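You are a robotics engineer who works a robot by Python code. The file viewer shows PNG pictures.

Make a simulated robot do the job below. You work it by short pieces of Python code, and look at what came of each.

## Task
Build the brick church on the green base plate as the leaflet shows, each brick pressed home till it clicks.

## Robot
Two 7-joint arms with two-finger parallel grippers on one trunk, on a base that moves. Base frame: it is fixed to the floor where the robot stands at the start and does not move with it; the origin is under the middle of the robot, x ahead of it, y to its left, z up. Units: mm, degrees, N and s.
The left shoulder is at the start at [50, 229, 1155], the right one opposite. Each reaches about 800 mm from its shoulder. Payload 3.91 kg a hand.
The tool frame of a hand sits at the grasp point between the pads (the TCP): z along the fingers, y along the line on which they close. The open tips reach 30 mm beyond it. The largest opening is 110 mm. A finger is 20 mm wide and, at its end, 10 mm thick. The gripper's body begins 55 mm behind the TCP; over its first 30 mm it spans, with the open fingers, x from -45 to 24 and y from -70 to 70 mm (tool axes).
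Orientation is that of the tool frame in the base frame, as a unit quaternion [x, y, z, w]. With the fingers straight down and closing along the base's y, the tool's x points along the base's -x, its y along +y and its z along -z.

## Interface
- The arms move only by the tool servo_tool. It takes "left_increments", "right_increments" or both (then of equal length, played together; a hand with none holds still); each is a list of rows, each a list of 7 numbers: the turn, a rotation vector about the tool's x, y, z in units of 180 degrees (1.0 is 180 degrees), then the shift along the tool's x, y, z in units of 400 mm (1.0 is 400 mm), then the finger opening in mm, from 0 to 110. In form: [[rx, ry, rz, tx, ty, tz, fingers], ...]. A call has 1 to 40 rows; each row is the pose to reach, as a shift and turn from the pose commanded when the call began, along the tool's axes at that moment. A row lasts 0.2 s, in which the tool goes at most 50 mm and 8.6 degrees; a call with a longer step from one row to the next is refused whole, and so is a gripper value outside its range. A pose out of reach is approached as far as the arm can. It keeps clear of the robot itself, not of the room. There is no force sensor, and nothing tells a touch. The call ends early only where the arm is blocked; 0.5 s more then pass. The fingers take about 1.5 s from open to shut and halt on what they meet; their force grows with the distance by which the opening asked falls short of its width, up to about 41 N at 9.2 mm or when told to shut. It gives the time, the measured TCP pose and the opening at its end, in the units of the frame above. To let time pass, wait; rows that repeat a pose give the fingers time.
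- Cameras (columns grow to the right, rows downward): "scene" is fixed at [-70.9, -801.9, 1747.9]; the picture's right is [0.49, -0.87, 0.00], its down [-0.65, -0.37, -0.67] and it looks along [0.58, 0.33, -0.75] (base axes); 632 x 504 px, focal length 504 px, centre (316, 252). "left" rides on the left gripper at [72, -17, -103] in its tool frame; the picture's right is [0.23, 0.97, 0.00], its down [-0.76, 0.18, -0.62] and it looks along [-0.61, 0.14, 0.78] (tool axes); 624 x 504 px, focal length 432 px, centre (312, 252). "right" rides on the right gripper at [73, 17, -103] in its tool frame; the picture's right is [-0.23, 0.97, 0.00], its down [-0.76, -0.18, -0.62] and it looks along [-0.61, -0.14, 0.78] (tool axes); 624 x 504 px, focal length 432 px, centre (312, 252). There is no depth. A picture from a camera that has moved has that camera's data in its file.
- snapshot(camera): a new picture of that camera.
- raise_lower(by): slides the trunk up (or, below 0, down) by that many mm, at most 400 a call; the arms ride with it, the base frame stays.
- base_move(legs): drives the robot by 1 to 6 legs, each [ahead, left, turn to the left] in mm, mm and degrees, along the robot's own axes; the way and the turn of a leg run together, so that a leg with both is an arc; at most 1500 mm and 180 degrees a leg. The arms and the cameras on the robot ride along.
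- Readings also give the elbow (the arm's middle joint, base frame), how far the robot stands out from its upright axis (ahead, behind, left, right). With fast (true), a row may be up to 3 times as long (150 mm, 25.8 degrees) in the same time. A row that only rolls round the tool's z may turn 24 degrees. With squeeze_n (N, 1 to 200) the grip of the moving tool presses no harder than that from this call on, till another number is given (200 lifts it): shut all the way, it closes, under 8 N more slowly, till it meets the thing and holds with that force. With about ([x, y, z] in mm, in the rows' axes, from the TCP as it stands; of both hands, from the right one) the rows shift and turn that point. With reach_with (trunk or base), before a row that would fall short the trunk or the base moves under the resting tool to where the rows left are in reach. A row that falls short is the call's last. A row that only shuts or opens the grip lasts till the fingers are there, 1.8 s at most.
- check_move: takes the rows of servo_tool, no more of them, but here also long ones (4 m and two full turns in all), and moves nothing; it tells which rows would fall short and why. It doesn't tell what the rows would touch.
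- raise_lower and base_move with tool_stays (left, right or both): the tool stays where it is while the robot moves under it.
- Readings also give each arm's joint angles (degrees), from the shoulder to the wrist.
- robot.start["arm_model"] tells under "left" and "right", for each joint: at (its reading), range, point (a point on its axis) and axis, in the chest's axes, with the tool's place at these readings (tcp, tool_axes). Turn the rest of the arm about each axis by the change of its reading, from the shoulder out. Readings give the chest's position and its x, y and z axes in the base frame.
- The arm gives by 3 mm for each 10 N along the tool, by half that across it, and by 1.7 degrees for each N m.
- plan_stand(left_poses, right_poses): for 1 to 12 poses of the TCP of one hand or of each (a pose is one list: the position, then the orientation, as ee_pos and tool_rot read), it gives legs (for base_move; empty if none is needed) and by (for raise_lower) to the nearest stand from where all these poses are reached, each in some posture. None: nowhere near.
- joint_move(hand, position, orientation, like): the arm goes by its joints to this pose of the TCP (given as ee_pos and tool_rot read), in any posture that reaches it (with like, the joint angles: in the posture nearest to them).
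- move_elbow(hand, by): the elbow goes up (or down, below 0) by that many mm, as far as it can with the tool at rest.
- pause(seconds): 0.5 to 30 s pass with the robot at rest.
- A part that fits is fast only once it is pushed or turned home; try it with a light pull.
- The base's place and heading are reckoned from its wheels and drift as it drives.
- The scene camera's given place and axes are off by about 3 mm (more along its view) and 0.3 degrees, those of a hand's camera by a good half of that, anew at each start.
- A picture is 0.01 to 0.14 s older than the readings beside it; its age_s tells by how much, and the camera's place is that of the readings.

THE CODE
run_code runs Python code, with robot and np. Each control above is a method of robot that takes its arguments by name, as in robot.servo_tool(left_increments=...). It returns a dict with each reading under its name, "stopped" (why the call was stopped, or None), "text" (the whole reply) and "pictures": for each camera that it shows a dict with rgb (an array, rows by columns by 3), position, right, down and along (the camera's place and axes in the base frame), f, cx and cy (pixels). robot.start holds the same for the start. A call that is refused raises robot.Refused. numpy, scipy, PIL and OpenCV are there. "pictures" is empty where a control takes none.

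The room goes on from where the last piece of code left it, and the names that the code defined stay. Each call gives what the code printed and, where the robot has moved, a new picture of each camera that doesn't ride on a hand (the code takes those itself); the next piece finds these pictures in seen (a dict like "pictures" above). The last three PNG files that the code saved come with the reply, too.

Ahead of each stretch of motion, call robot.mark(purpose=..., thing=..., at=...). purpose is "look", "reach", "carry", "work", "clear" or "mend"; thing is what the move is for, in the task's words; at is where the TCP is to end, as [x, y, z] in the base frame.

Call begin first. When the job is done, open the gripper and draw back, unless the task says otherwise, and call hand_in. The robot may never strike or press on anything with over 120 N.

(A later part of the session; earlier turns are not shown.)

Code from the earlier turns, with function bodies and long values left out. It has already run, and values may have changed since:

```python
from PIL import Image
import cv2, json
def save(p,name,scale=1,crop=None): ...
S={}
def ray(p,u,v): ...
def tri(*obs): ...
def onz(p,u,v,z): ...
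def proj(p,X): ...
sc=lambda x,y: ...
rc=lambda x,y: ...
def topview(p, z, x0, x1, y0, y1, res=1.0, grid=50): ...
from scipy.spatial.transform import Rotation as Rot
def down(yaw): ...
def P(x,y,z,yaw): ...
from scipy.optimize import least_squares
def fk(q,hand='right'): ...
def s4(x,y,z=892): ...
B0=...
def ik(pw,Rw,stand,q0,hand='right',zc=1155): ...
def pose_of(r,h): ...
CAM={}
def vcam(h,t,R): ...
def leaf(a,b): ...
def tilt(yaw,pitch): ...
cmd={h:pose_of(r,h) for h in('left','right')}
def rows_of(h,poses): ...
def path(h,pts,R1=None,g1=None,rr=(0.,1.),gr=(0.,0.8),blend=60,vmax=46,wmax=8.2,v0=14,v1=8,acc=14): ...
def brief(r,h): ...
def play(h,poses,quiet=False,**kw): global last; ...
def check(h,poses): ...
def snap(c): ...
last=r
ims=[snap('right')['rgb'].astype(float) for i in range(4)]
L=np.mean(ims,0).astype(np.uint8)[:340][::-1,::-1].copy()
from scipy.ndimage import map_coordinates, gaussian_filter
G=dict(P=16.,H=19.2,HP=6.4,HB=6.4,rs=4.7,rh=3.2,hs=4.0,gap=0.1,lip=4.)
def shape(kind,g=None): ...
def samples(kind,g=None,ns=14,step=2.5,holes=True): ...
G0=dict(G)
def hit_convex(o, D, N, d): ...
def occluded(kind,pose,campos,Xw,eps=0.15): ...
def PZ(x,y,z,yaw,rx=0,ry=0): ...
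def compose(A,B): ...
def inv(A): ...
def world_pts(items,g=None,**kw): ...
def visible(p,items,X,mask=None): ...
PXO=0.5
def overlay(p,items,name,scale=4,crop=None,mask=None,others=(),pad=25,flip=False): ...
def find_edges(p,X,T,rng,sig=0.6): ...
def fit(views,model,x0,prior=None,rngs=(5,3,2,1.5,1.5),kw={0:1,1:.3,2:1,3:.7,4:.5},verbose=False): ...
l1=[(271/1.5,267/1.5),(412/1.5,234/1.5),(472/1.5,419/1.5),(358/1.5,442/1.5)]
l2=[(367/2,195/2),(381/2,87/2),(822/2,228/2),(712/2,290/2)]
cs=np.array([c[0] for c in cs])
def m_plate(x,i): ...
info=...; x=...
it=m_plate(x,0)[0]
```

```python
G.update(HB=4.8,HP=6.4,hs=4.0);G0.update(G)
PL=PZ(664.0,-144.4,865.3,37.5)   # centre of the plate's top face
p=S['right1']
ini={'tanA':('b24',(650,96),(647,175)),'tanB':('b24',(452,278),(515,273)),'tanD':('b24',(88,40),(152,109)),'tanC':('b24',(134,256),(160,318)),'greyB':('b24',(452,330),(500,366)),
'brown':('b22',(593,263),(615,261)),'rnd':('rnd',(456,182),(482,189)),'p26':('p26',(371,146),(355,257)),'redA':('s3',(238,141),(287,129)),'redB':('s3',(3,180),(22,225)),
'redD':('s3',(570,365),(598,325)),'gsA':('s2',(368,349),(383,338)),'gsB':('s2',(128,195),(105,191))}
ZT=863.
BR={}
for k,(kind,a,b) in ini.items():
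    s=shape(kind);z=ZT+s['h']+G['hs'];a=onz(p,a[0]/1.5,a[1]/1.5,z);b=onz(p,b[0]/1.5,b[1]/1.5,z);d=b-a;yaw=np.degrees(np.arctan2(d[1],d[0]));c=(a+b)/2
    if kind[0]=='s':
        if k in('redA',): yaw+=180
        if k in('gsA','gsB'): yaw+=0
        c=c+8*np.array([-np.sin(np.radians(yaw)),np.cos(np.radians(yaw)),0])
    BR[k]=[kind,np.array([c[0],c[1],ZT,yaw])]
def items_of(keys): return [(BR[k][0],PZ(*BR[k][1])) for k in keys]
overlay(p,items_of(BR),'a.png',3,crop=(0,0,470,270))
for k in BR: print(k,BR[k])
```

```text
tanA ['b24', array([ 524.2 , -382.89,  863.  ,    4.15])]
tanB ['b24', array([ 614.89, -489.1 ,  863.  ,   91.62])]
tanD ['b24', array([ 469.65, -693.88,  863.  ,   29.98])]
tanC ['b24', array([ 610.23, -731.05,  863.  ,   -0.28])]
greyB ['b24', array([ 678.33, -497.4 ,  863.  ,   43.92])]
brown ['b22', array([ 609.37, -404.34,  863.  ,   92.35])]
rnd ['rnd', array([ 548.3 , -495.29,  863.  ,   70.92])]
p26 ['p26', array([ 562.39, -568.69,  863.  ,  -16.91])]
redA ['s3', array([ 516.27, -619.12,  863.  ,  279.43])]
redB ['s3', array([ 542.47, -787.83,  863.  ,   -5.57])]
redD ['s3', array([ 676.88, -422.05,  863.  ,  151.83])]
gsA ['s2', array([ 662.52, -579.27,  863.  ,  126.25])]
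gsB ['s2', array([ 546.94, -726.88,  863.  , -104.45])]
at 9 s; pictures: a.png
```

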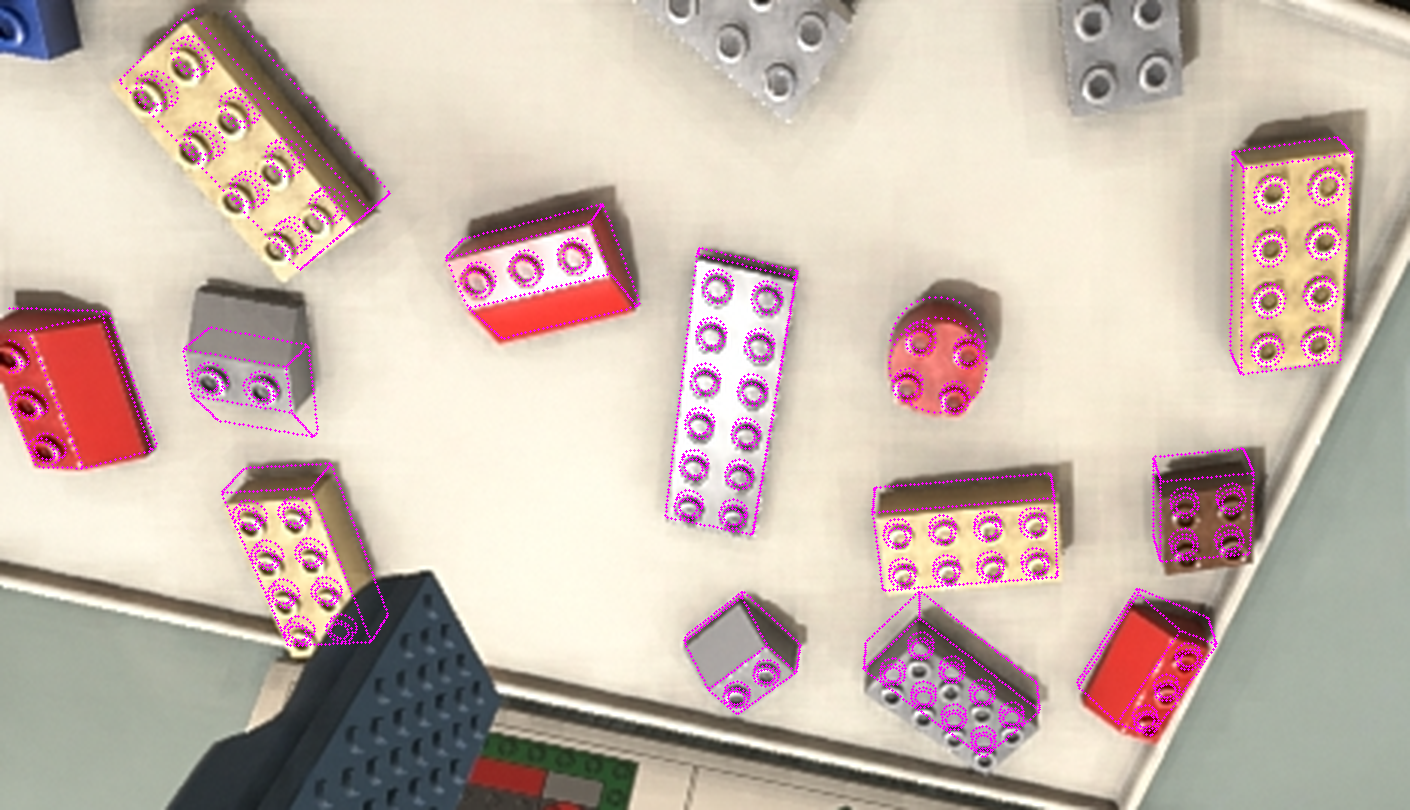

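```python
def setfrom(k,a,b,sc=3,flip=False):
    kind=BR[k][0];s=shape(kind);z=ZT+s['h']+G['hs'];a=onz(p,a[0]/sc,a[1]/sc,z);b=onz(p,b[0]/sc,b[1]/sc,z);d=b-a;yaw=np.degrees(np.arctan2(d[1],d[0]));c=(a+b)/2
    if kind[0]=='s': c=c+8*np.array([-np.sin(np.radians(yaw)),np.cos(np.radians(yaw)),0])
    BR[k][1]=np.array([c[0],c[1],ZT,yaw])
setfrom('gsB',(210,382),(262,390));setfrom('greyB',(905,684),(999,748));setfrom('tanD',(167,82),(297,235));setfrom('brown',(1185,537),(1232,530));setfrom('redD',(1150,726),(1190,668));setfrom('tanC',(272,521),(321,636))
zs=[]
for k in BR:
    kind,x0=BR[k]
    x,info=fit([(p,None,[])],lambda x,i:([(kind,PZ(x[0],x[1],ZT,x[2]))],G),x0[[0,1,3]],rngs=(2,1.5,1.2))
    BR[k][1]=np.array([x[0],x[1],ZT,x[2]])
    x2,_=fit([(p,None,[])],lambda x,i:([(kind,PZ(*x))],G),BR[k][1],rngs=(1.2,1.2))
    print(k,BR[k][1],info,x2[2])
overlay(p,items_of(BR),'a.png',3,crop=(0,0,470,270))
# scene camera fit of all bricks, then a 2D similarity to the present frame
SB={}
kinds={'tan':'b24','gre':'b24','blu':'b24','bro':'b22','red':'s3','gsA':'s2','gsB':'s2','ora':'b22','rou':'rnd','p26':'p26','p22':'p22'}
flipS={'redA':0,'redB':0,'redC':0,'redD':180,'gsA':180,'gsB':180}
for k,(a,b) in B0.items():
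    kind='b22' if k=='grey22' else kinds[k[:3]];s=shape(kind);z=ZT+s['h']+3
    a=s4(*a,z);b=s4(*b,z);d=b-a;yaw=np.degrees(np.arctan2(d[1],d[0]))+flipS.get(k,0);c=(a+b)/2
    if kind[0]=='s': c=c+8*np.array([-np.sin(np.radians(yaw)),np.cos(np.radians(yaw)),0])
    x,info=fit([(S['scene'],None,[])],lambda x,i:([(kind,PZ(x[0],x[1],ZT,x[2]))],G),[c[0],c[1],yaw],rngs=(1.5,1,1),kw={0:1,1:.7,2:.3,3:.1,4:.1})
    SB['rnd' if k=='round' else k]=[kind,np.array([x[0],x[1],ZT,x[2]])]
for k in SB: print(k,SB[k][1],BR[k][1]-SB[k][1] if k in BR else '')
overlay(S['scene'],[(v[0],PZ(*v[1])) for v in SB.values()],'b.png',5)
```

```text
tanA [ 523.73 -383.09  863.      3.28] {'n': 325, 'med': 0.28, 'inl': 0.83} 865.132111914486
tanB [ 614.73 -487.8   863.     91.62] {'n': 279, 'med': 0.37, 'inl': 0.72} 861.5585474274342
tanD [ 471.84 -696.49  863.     26.25] {'n': 251, 'med': 0.34, 'inl': 0.78} 864.5057173931448
tanC [ 612.97 -731.46  863.     -1.74] {'n': 238, 'med': 0.56, 'inl': 0.55} 852.687478846845
greyB [ 688.19 -498.09  863.     45.51] {'n': 313, 'med': 0.24, 'inl': 0.74} 862.6003276674115
brown [ 614.55 -403.3   863.     96.06] {'n': 188, 'med': 0.24, 'inl': 0.81} 862.340736943538
rnd [ 549.13 -495.58  863.     72.33] {'n': 156, 'med': 0.43, 'inl': 0.66} 858.8890369244673
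p26 [ 563.13 -568.47  863.    -16.57] {'n': 466, 'med': 0.42, 'inl': 0.69} 858.7390463995431
redA [ 517.31 -619.65  863.    279.5 ] {'n': 186, 'med': 0.25, 'inl': 0.81} 866.2612277279354
redB [ 543.41 -787.62  863.     -6.43] {'n': 130, 'med': 0.34, 'inl': 0.75} 861.3360271673008
redD [ 680.84 -422.04  863.    153.91] {'n': 163, 'med': 0.42, 'inl': 0.63} 865.5127227621766
gsA [ 663.46 -579.92  863.    128.53] {'n': 126, 'med': 0.26, 'inl': 0.75} 868.1999227917494
gsB [ 532.39 -722.65  863.     76.8 ] {'n': 112, 'med': 0.21, 'inl': 0.83} 862.8938775261262
tanA [ 517.04 -376.06  863.      3.16] [ 6.69 -7.03  0.    0.12]
tanB [ 610.58 -480.39  863.    -87.28] [  4.15  -7.41   0.   178.89]
tanC [ 610.06 -723.38  863.      0.81] [ 2.91 -8.08  0.   -2.55]
tanD [ 468.24 -691.2   863.     26.9 ] [ 3.6  -5.28  0.   -0.65]
tanE [ 537.72 -895.33  863.    -42.  ] 
greyA [ 434.8  -541.63  863.     48.77] 
greyB [ 681.97 -489.6   863.     45.8 ] [ 6.22 -8.49  0.   -0.29]
blue [ 405.85 -742.17  863.    -13.13] 
brown [ 608.2  -395.92  863.    -84.78] [  6.34  -7.38   0.   180.85]
grey22 [ 453.  -431.3  863.   -82.4] 
redA [ 512.83 -612.48  863.    -80.04] [  4.48  -7.17   0.   359.54]
redB [ 540.11 -779.55  863.     -7.59] [ 3.3  -8.07  0.    1.17]
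redC [ 385.68 -844.88  863.      4.21] 
redD [ 674.02 -415.75  863.    159.4 ] [ 6.81 -6.3   0.   -5.49]
gsA [ 657.55 -571.8   863.    128.73] [ 5.9  -8.12  0.   -0.21]
gsB [ 527.94 -714.68  863.     75.91] [ 4.45 -7.96  0.    0.89]
orange [ 473.19 -860.29  863.    -74.98] 
rnd [ 544.64 -487.64  863.    -48.98] [  4.49  -7.94   0.   121.31]
p26 [ 558.76 -562.03  863.    -15.92] [ 4.38 -6.44  0.   -0.65]
p22 [ 399.91 -684.35  863.   -100.68]
at 9 s; pictures: a.png, b.png
```

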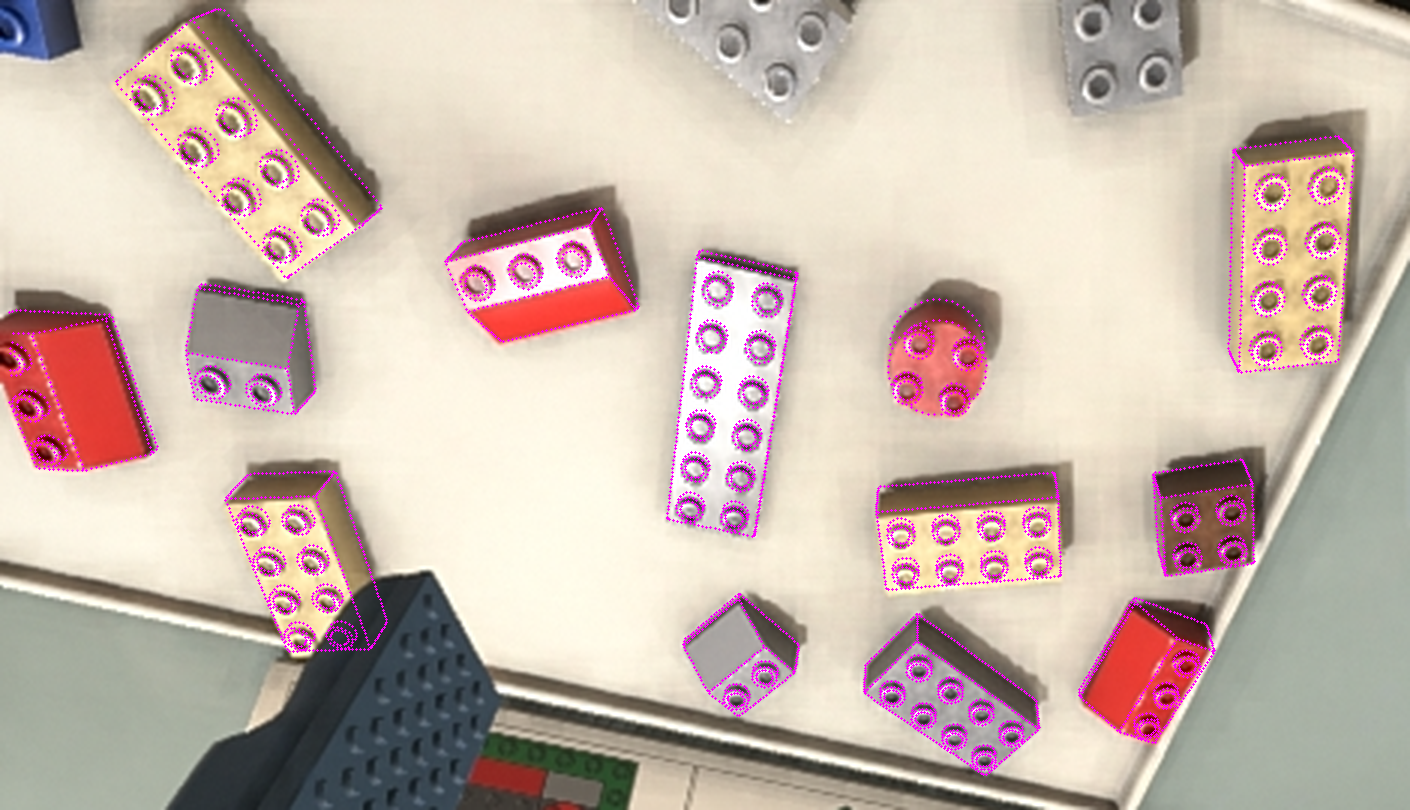

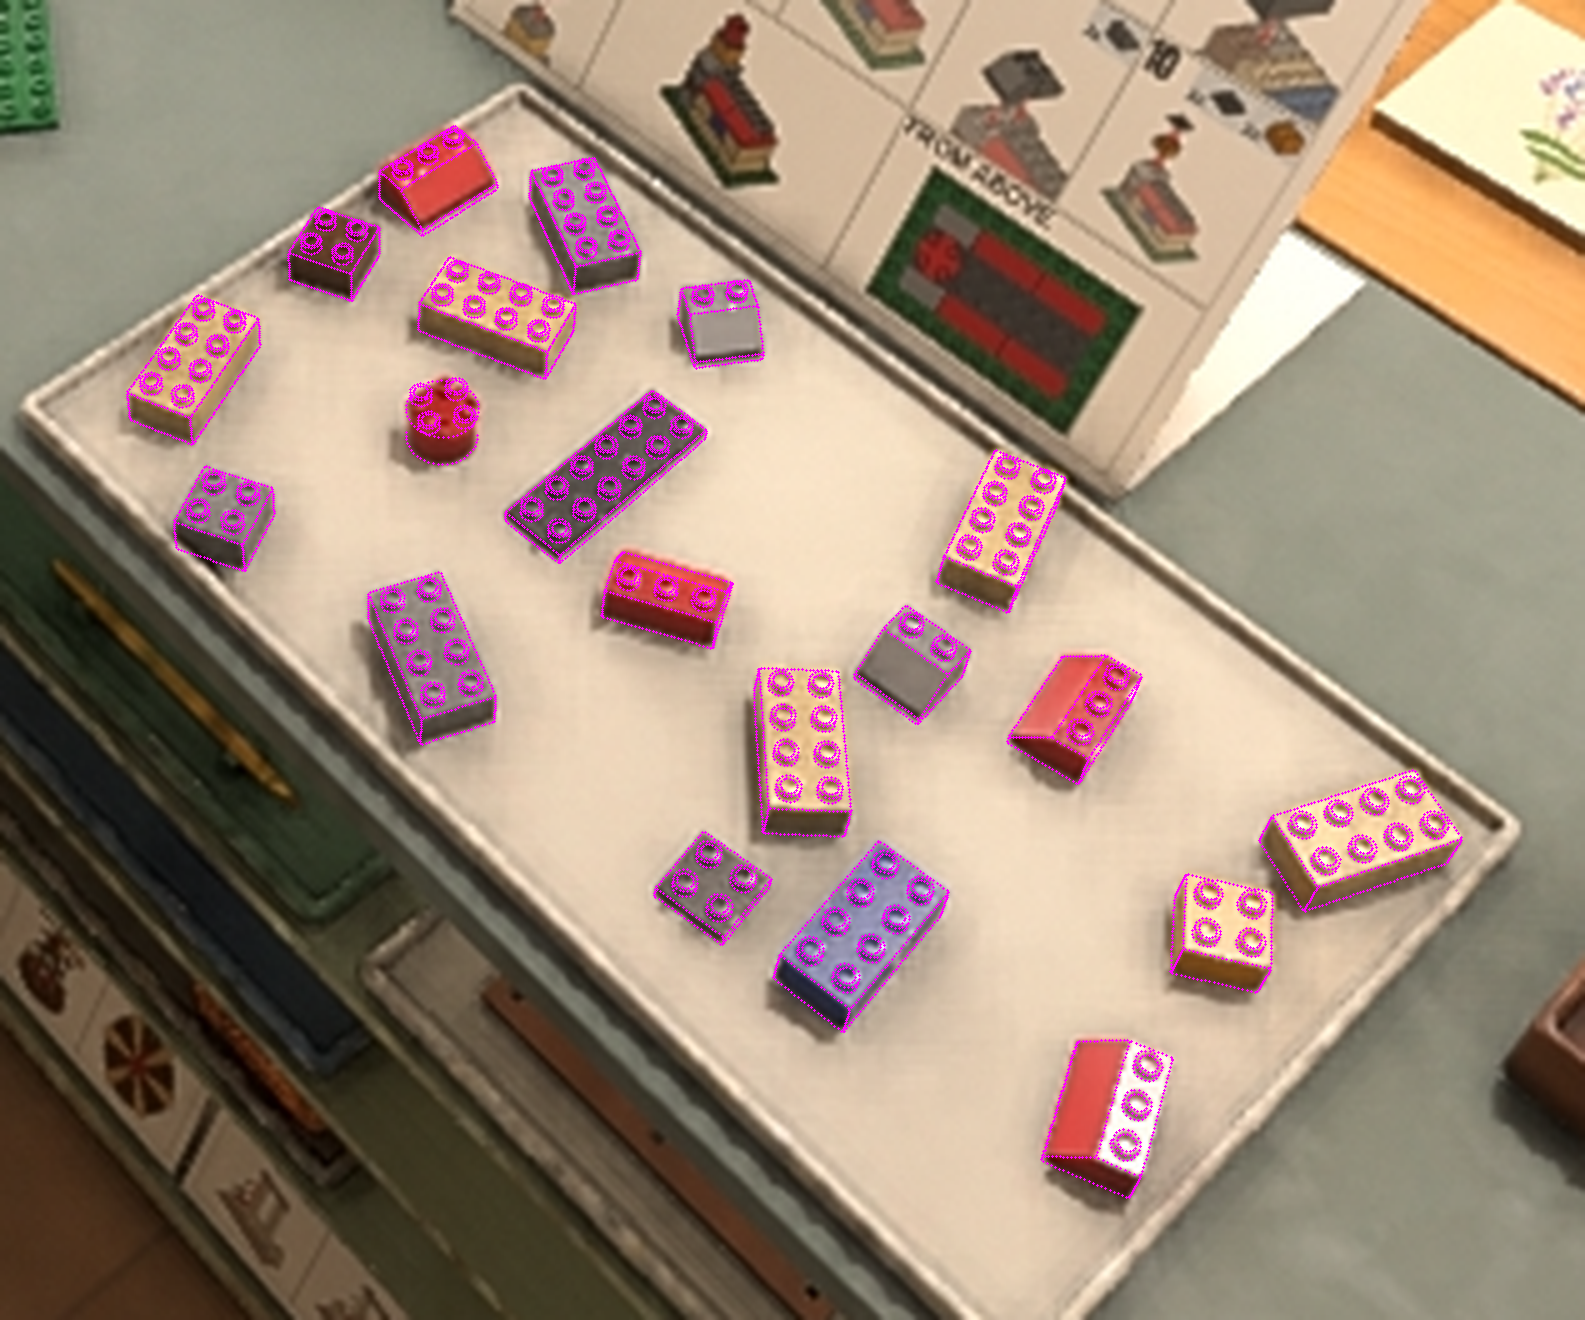

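```python
for k in SB:
    if k not in BR:
        y=SB[k][1][1];BR[k]=[SB[k][0],SB[k][1]+[6.5+(y+380)*0.009,-7,0,0]]
b=BR['tanB'][1]
robot.mark(purpose='reach',thing='tan 2x4 brick (step 2)',at=[b[0],b[1],899])
pl=path('right',[[b[0]-5,b[1],1020],[b[0],b[1],942]],down(b[3]-90),80,rr=(0,.8))
print(len(pl),check('right',pl))
r=play('right',pl)
p=snap('right');S['h1']=p
print(p['position'],vcam('right',*cmd['right'])['position'])
overlay(p,items_of(['tanB']),'a.png',5,pad=45)
save(p,'b.png',2,(0,0,624,380))
```

```text
8 every row is in reach
t=10.7 right pos [ 615.5 -488.8  941.6] -cmd [ 0.77 -1.   -0.4 ] rot [ 0.11  0.12 -0.01] open 80.0 q [74.0, 66.2, -73.7, 101.2, -95.9, 92.8, -138.1] chest z 1154.3 stopped=None
[ 540.9 -474.2 1046.1] [ 541.3  -473.87 1045.3 ]
at 11 s; pictures: scene, a.png, b.png
```

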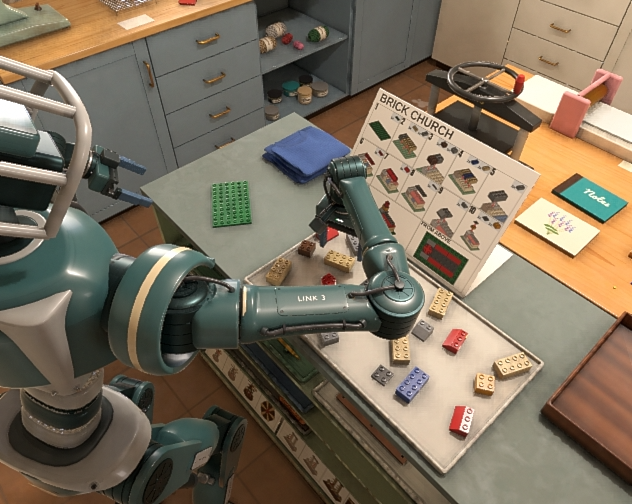

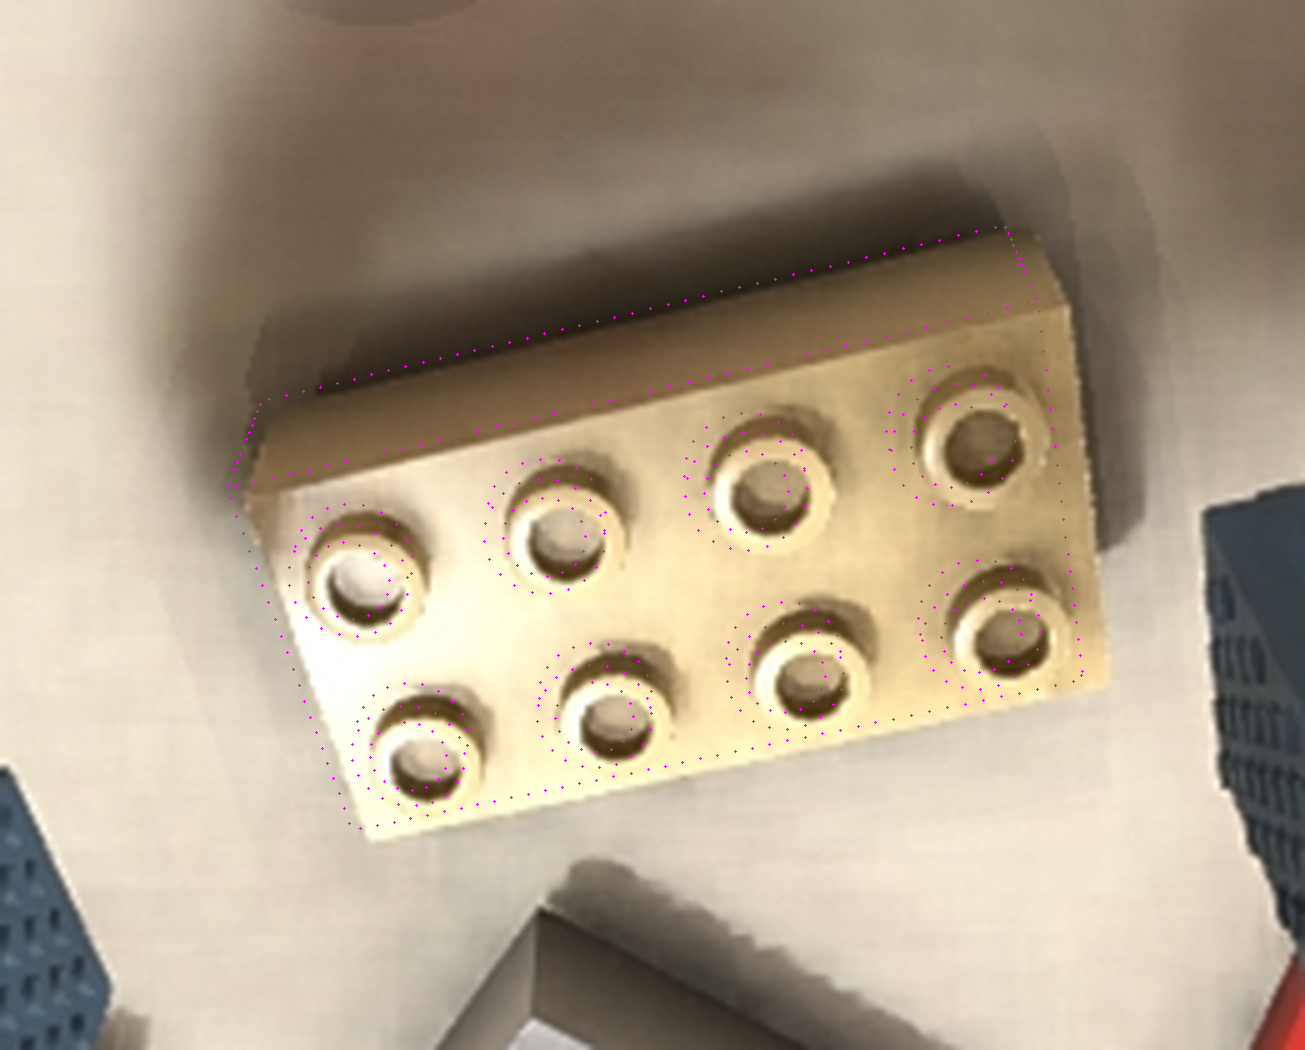

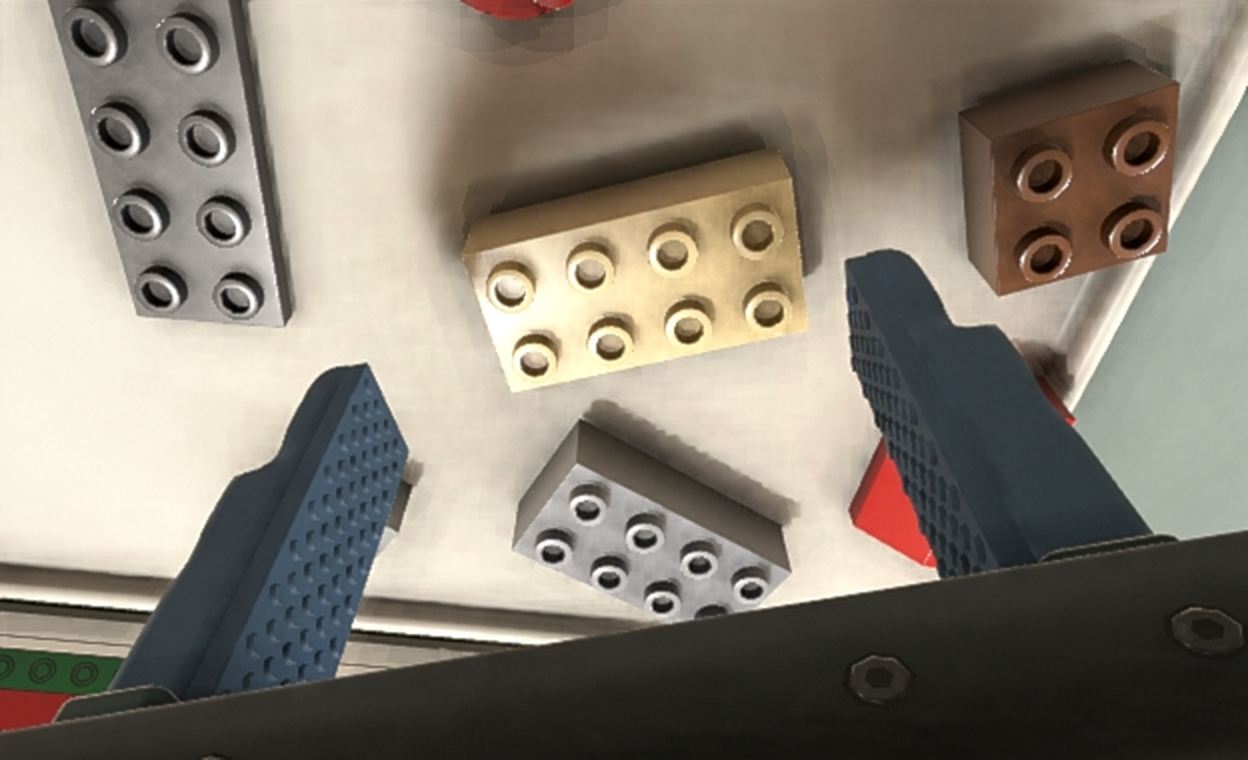

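```python
def fingermask(h,op,margin=2.5):
    c=vcam(h,np.zeros(3),Rot.identity());m=np.zeros((504,624),np.uint8)
    for s in(-1,1):
        for box in ([(x,s*(op/2+y),z) for x in(-10.5,10.5) for y in(-.3,10.5) for z in(30.5,-5)],[(x,s*(op/2+y),z) for x,y,z in[(-11,0,5),(11,0,5),(-11,19,5),(11,19,5),(-14,0,-55),(14,0,-55),(-14,26,-55),(14,26,-55)]]):
            uv=proj(c,np.array(box,float));cv2.fillConvexPoly(m,cv2.convexHull(np.round(uv).astype(np.int32)),1)
    poly=[(0,364),(624,262),(624,504),(0,504)] if h=='right' else [(0,262),(624,358),(624,504),(0,504)]
    cv2.fillPoly(m,[np.array(poly)],1)
    k=int(margin)*2+1
    return cv2.dilate(m,np.ones((k,k),np.uint8))>0
mk=fingermask('right',80)
keys=['tanB','brown','greyB','p26']
for k in keys:
    kind,x0=BR[k]
    x,info=fit([(p,mk,[])],lambda x,i:([(kind,PZ(*x))],G),x0+[1,1.7,0,0],prior=[9,9,3,9],rngs=(4,3,2,1.5));BR[k][1]=x;print(k,x,info)
def mod(x,i):
    g=dict(G,H=x[1],HP=x[2],rs=x[3],rh=x[4],hs=x[5],gap=x[6])
    return [(BR[k][0],PZ(x[7+3*j],x[8+3*j],x[0],x[9+3*j])) for j,k in enumerate(keys)],g
x,info=fit([(p,mk,[])],mod,np.r_[863,19.2,6.4,4.7,3.2,4,.1,np.concatenate([BR[k][1][[0,1,3]] for k in keys])],rngs=(2.5,2,1.5,1.5))
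print(x,info)
Gs=dict(G);G.update(mod(x,0)[1])
overlay(p,mod(x,0)[0],'a.png',4,crop=(220,20,620,320),mask=mk)
overlay(p,mod(x,0)[0],'b.png',6,crop=(10,0,230,260),mask=mk)
G.update(Gs)
c=vcam('right',np.zeros(3),Rot.identity())
for op in(110,80): print(op,proj(c,np.array([[10,-op/2,30],[-10,-op/2,30],[10,op/2,30],[-10,op/2,30]])).tolist())
im=p['rgb'].copy();im=(255*(im/255.)**.6).astype(np.uint8)
A=np.hstack([cv2.resize(im[165:245,150:230],None,fx=8,fy=8,interpolation=cv2.INTER_CUBIC),cv2.resize(im[115:195,400:480],None,fx=8,fy=8,interpolation=cv2.INTER_CUBIC)])
im=(255*(S['right2']['rgb']/255.)**.6).astype(np.uint8)
B=np.hstack([cv2.resize(im[175:255,105:185],None,fx=8,fy=8,interpolation=cv2.INTER_CUBIC),cv2.resize(im[105:185,445:525],None,fx=8,fy=8,interpolation=cv2.INTER_CUBIC)])
save(np.vstack([A,B]),'c.png')
```

```text
tanB [ 614.45 -485.86  865.94   91.93] {'n': 305, 'med': 0.32, 'inl': 0.77}
brown [ 617.21 -398.16  856.63   95.31] {'n': 116, 'med': 0.59, 'inl': 0.5}
greyB [ 686.17 -496.28  865.47   45.84] {'n': 280, 'med': 0.28, 'inl': 0.74}
p26 [ 563.11 -565.29  864.85  -16.78] {'n': 178, 'med': 0.53, 'inl': 0.56}
[ 867.13   16.69    7.65    4.77    3.03    2.74    0.29  613.86 -485.79   92.04  616.86 -398.62   93.72  684.99 -496.04   45.96  562.21 -562.45  -16.66] {'n': 663, 'med': 0.47, 'inl': 0.57}
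110 [[156.4343182164593, 188.57602536389396], [179.8232934786076, 233.2435101658241], [476.74787160039534, 119.60276983676329], [476.513287663653, 174.5298946794149]]
80 [[196.2207541937174, 180.008794954246], [216.9445537088292, 225.89737971907638], [428.86022219073556, 129.9144380269853], [432.47009620632804, 183.24584418463093]]
at 11 s; pictures: a.png, b.png, c.png
```

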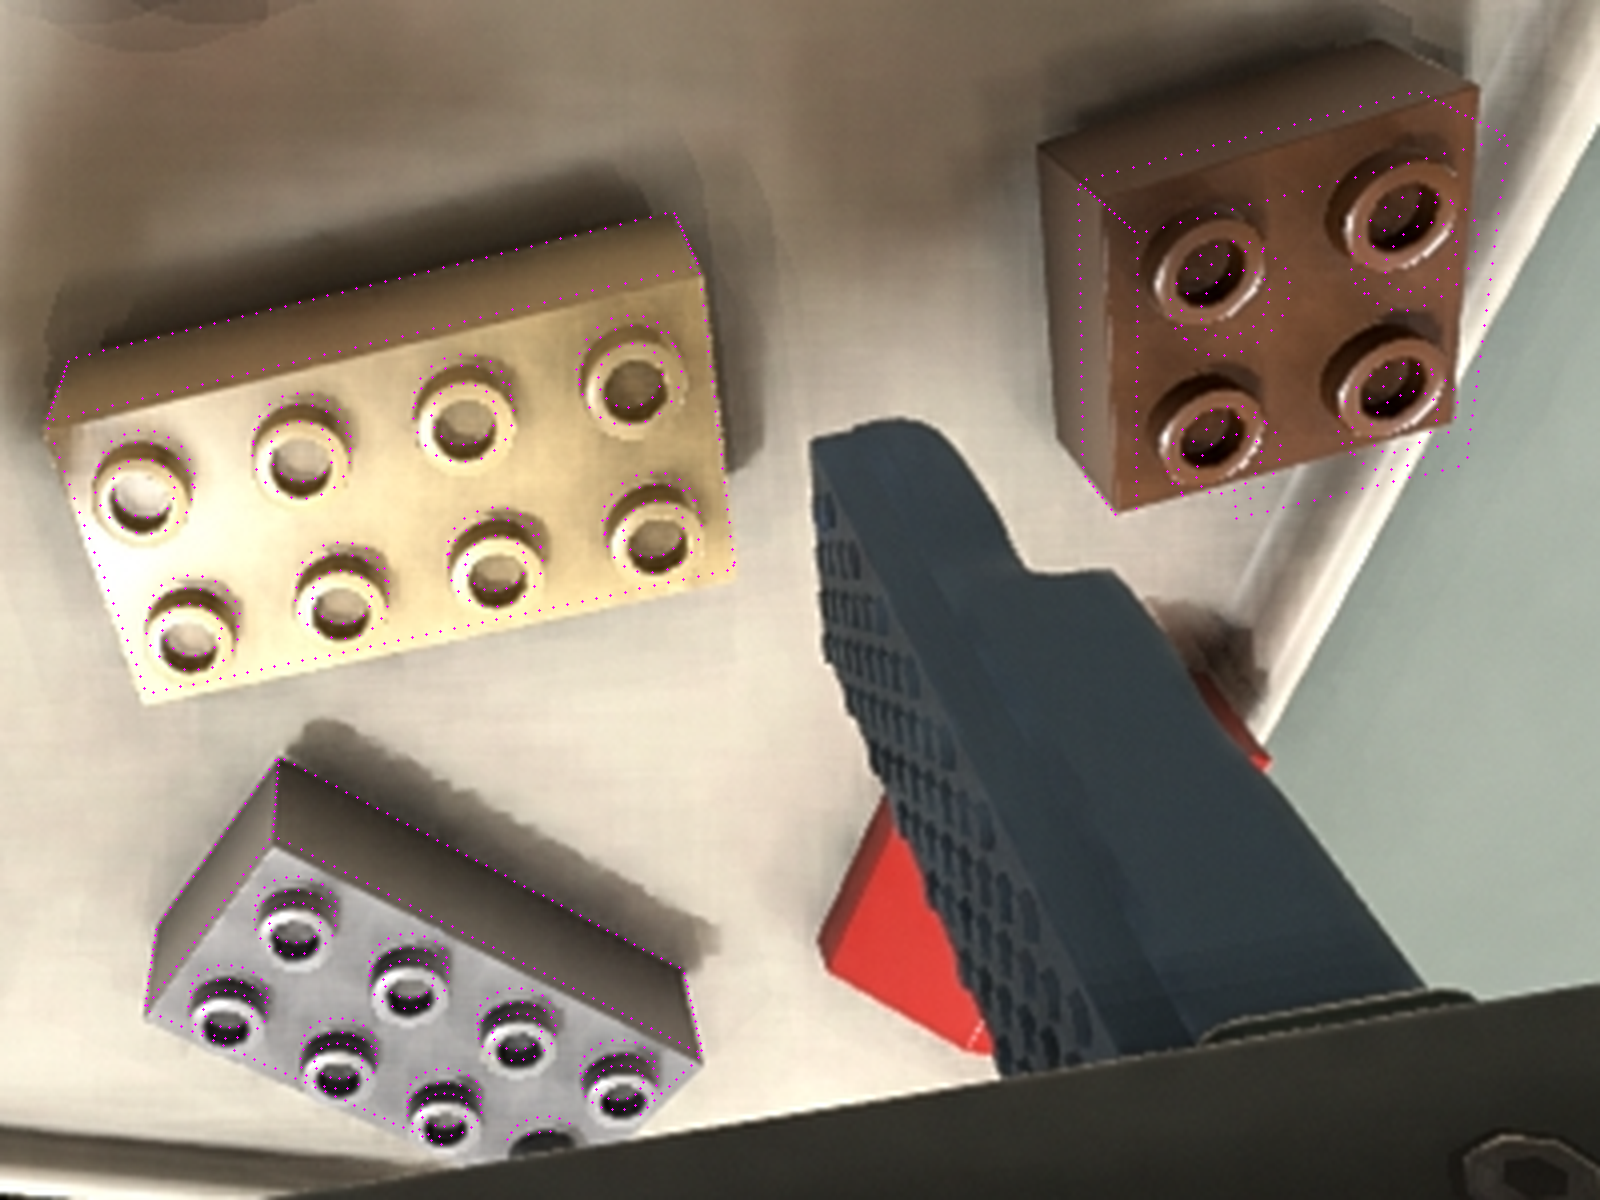

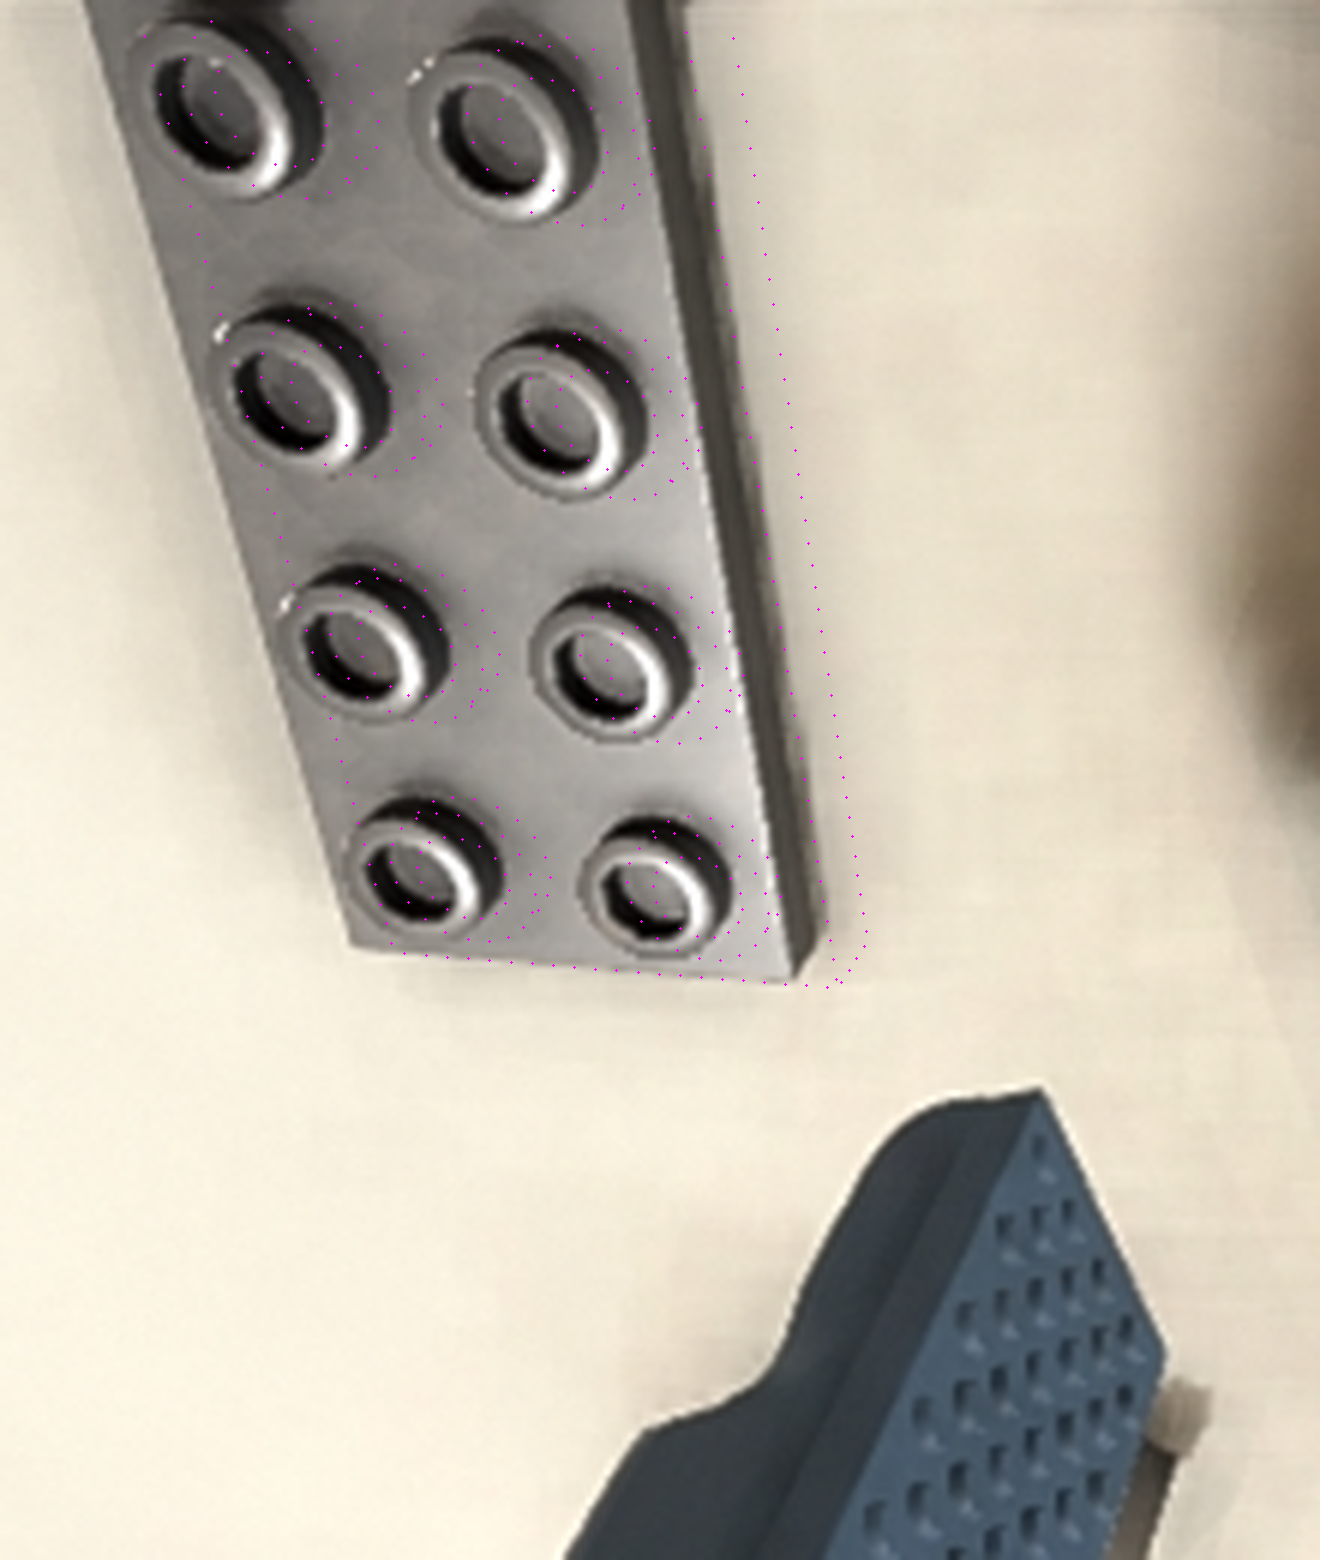

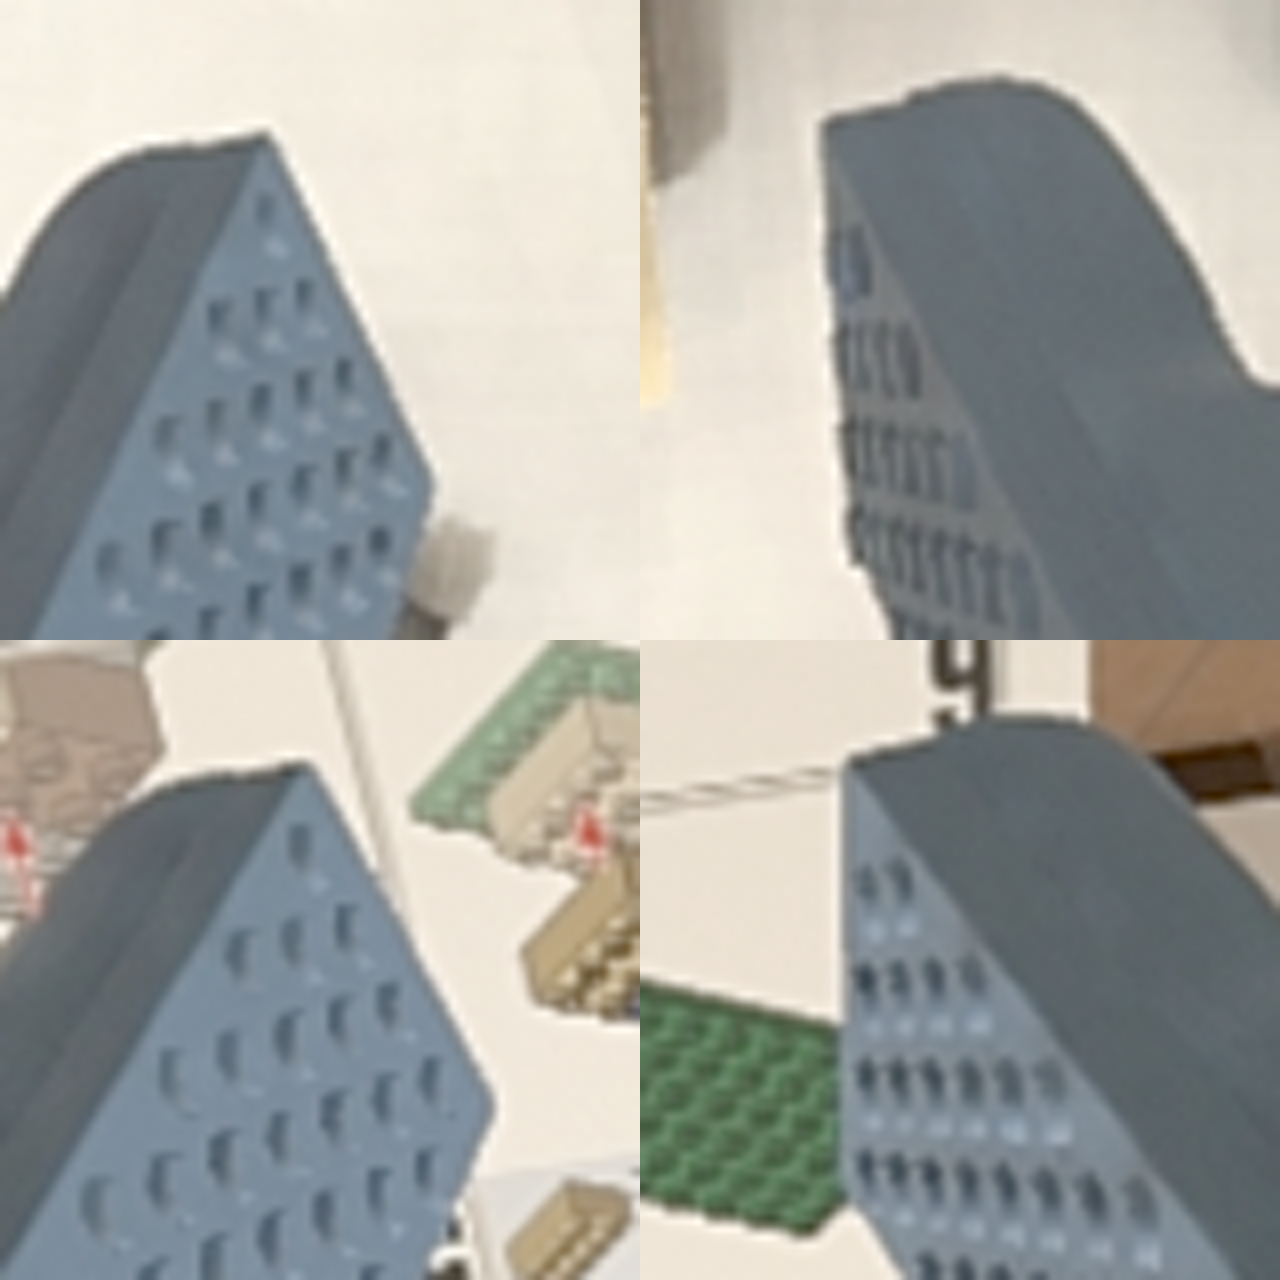

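```python
obs=[(80,10,-1,183.5,181.4),(80,-10,-1,204.5,225.9),(80,10,1,422.8,130.3),(80,-10,1,426,184.4),(109.8,10,-1,143.3,190.3),(109.8,-10,-1,167,233.1),(109.8,10,1,470.4,120.3),(109.8,-10,1,470.1,175)]
CAM0={h:(CAM[h][0].copy(),CAM[h][1].copy()) for h in CAM}
def f(x):
    M=Rot.from_rotvec(x[3:6],degrees=True).as_matrix()@CAM0['right'][1]
    c=dict(position=np.array([73,17,-103])+x[:3],right=M[:,0],down=M[:,1],along=M[:,2],f=432.2,cx=312,cy=252)
    return np.r_[np.concatenate([(proj(c,[xx*(1+x[7]),s*(op/2+x[6]),30])-[u,v])/.4 for op,xx,s,u,v in obs]),x[:3]/2,x[3:6]/.2,x[6]/1,x[7]/.05]
s=least_squares(f,np.zeros(8));print(s.x,s.fun)
CAM['right']=(np.array([73,17,-103])+s.x[:3],Rot.from_rotvec(s.x[3:6],degrees=True).as_matrix()@CAM0['right'][1])
def snapR():
    p=robot.snapshot(camera='right')['pictures']['right']
    q=vcam('right',*cmd['right']);q['rgb']=p['rgb'];q['cmd']=cmd['right'];q['given']={k:v for k,v in p.items() if k!='rgb'};q['op']=last['right_opening']
    return q
p=snapR();S['h1']=p
A=lambda x,y:(220+x/4,20+y/4);Bq=lambda x,y:(10+x/6,y/6)
# (brick, sx, sy, top?, pixel)
pts=[('tanB',-1,1,1,A(45,432)),('tanB',1,1,1,A(703,273)),('tanB',1,-1,1,A(737,578)),('tanB',-1,-1,1,A(143,706)),('tanB',1,1,0,A(676,213)),
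('brown',-1,1,1,A(1101,202)),('brown',1,1,1,A(1479,86)),('brown',1,-1,1,A(1453,423)),('brown',-1,-1,1,A(1116,514)),('brown',-1,1,0,A(1037,149)),('brown',1,1,0,A(1380,41)),('brown',-1,-1,0,A(1058,436)),
('greyB',-1,1,1,A(273,849)),('greyB',1,1,1,A(702,1061)),('greyB',-1,-1,1,A(144,1018)),('greyB',-1,1,0,A(280,757)),('greyB',1,1,0,A(685,970)),('greyB',-1,-1,0,A(156,929)),
('p26',1,-1,1,Bq(351,946)),('p26',1,1,1,Bq(793,980)),('p26',1,1,0,Bq(819,937))]
st=[('p26',40,-8,Bq(415,880)),('p26',40,8,Bq(648,900)),('p26',8,-8,Bq(289,402)),('p26',8,8,Bq(553,421)),('p26',-8,8,Bq(497,140)),('p26',-8,-8,Bq(209,113)),
('brown',-8,8,A(1210,274)),('brown',8,8,A(1400,217)),('brown',-8,-8,A(1211,439)),('brown',8,-8,A(1392,388)),('tanB',-24,8,A(141,497)),('tanB',24,8,A(636,391)),('tanB',24,-8,A(655,541)),('tanB',-24,-8,A(190,642))]
def f(x):
    ps={k:PZ(x[5+3*j],x[6+3*j],x[0],x[7+3*j]) for j,k in enumerate(keys)};g=dict(G,H=x[1],HP=x[2],hs=x[3],gap=x[4]);o=[]
    for k,sx,sy,t,uv in pts:
        s=shape(BR[k][0],g);o.append(proj(p,ps[k][0]+ps[k][1].apply([sx*s['a'],sy*s['b'],t*s['h']]))-uv)
    for k,sx,sy,uv in st:
        s=shape(BR[k][0],g);o.append(proj(p,ps[k][0]+ps[k][1].apply([sx,sy,s['h']+g['hs']]))-uv)
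    return np.concatenate(o)
s=least_squares(f,np.r_[863,19.2,6.4,4,.1,np.concatenate([BR[k][1][[0,1,3]] for k in keys])]);print(s.x,np.std(s.fun));print(s.fun)
x,info=fit([(p,mk,[])],mod,np.r_[s.x[0],s.x[1],s.x[2],4.7,3.1,s.x[3],s.x[4],s.x[5:]],rngs=(1.5,1.5,1.2));print(x,info)
Gs=dict(G);G.update(mod(x,0)[1])
overlay(p,mod(x,0)[0],'a.png',4,crop=(220,20,620,320),mask=mk)
overlay(p,mod(x,0)[0],'b.png',6,crop=(10,0,180,180),mask=mk)
G.update(Gs)
```

```text
[-1.2   1.92  1.43  0.04 -0.05 -0.26  0.76 -0.02] [-0.64 -0.49 -0.1   1.41 -1.11  1.16  0.43 -2.34  0.29 -1.73  0.66  1.44 -0.03  0.83  0.72 -0.28 -0.6   0.96  0.71  0.22 -0.25 -1.29  0.76 -0.47]
[ 864.58   18.56    6.69    3.78    0.34  615.91 -482.22   92.11  613.56 -398.56   96.34  687.29 -492.22   46.44  563.97 -562.61  -16.48] 0.40638126525922846
[ 0.03 -0.79 -0.3   0.37 -0.06 -0.05  0.63 -1.13 -0.58  0.08  0.03  0.15  0.1   0.28  0.11  0.12  0.22  0.24  0.23 -0.69  0.03 -0.5   0.19  0.99 -0.27 -0.57
  0.46  0.61  0.09  0.48 -0.37  0.26 -0.51 -0.17  0.63 -0.59  0.3   0.06  0.03  0.35  0.26  0.63 -0.23 -0.08  0.07 -0.17 -0.24 -0.49 -0.17  0.43 -0.46 -0.15
  0.51 -0.29 -0.41 -0.11 -0.03  0.04 -0.1  -0.31 -0.29 -0.05  0.12  0.94 -0.3  -0.53  0.54  0.56  0.    0.24]
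[ 864.9    18.87    6.44    4.61    2.86    4.06    0.3   615.86 -482.26   92.23  613.19 -398.85   96.33  686.94 -492.18   46.1   564.03 -562.69  -16.42] {'n': 1066, 'med': 0.19, 'inl': 0.91}
at 11 s; pictures: a.png, b.png
```

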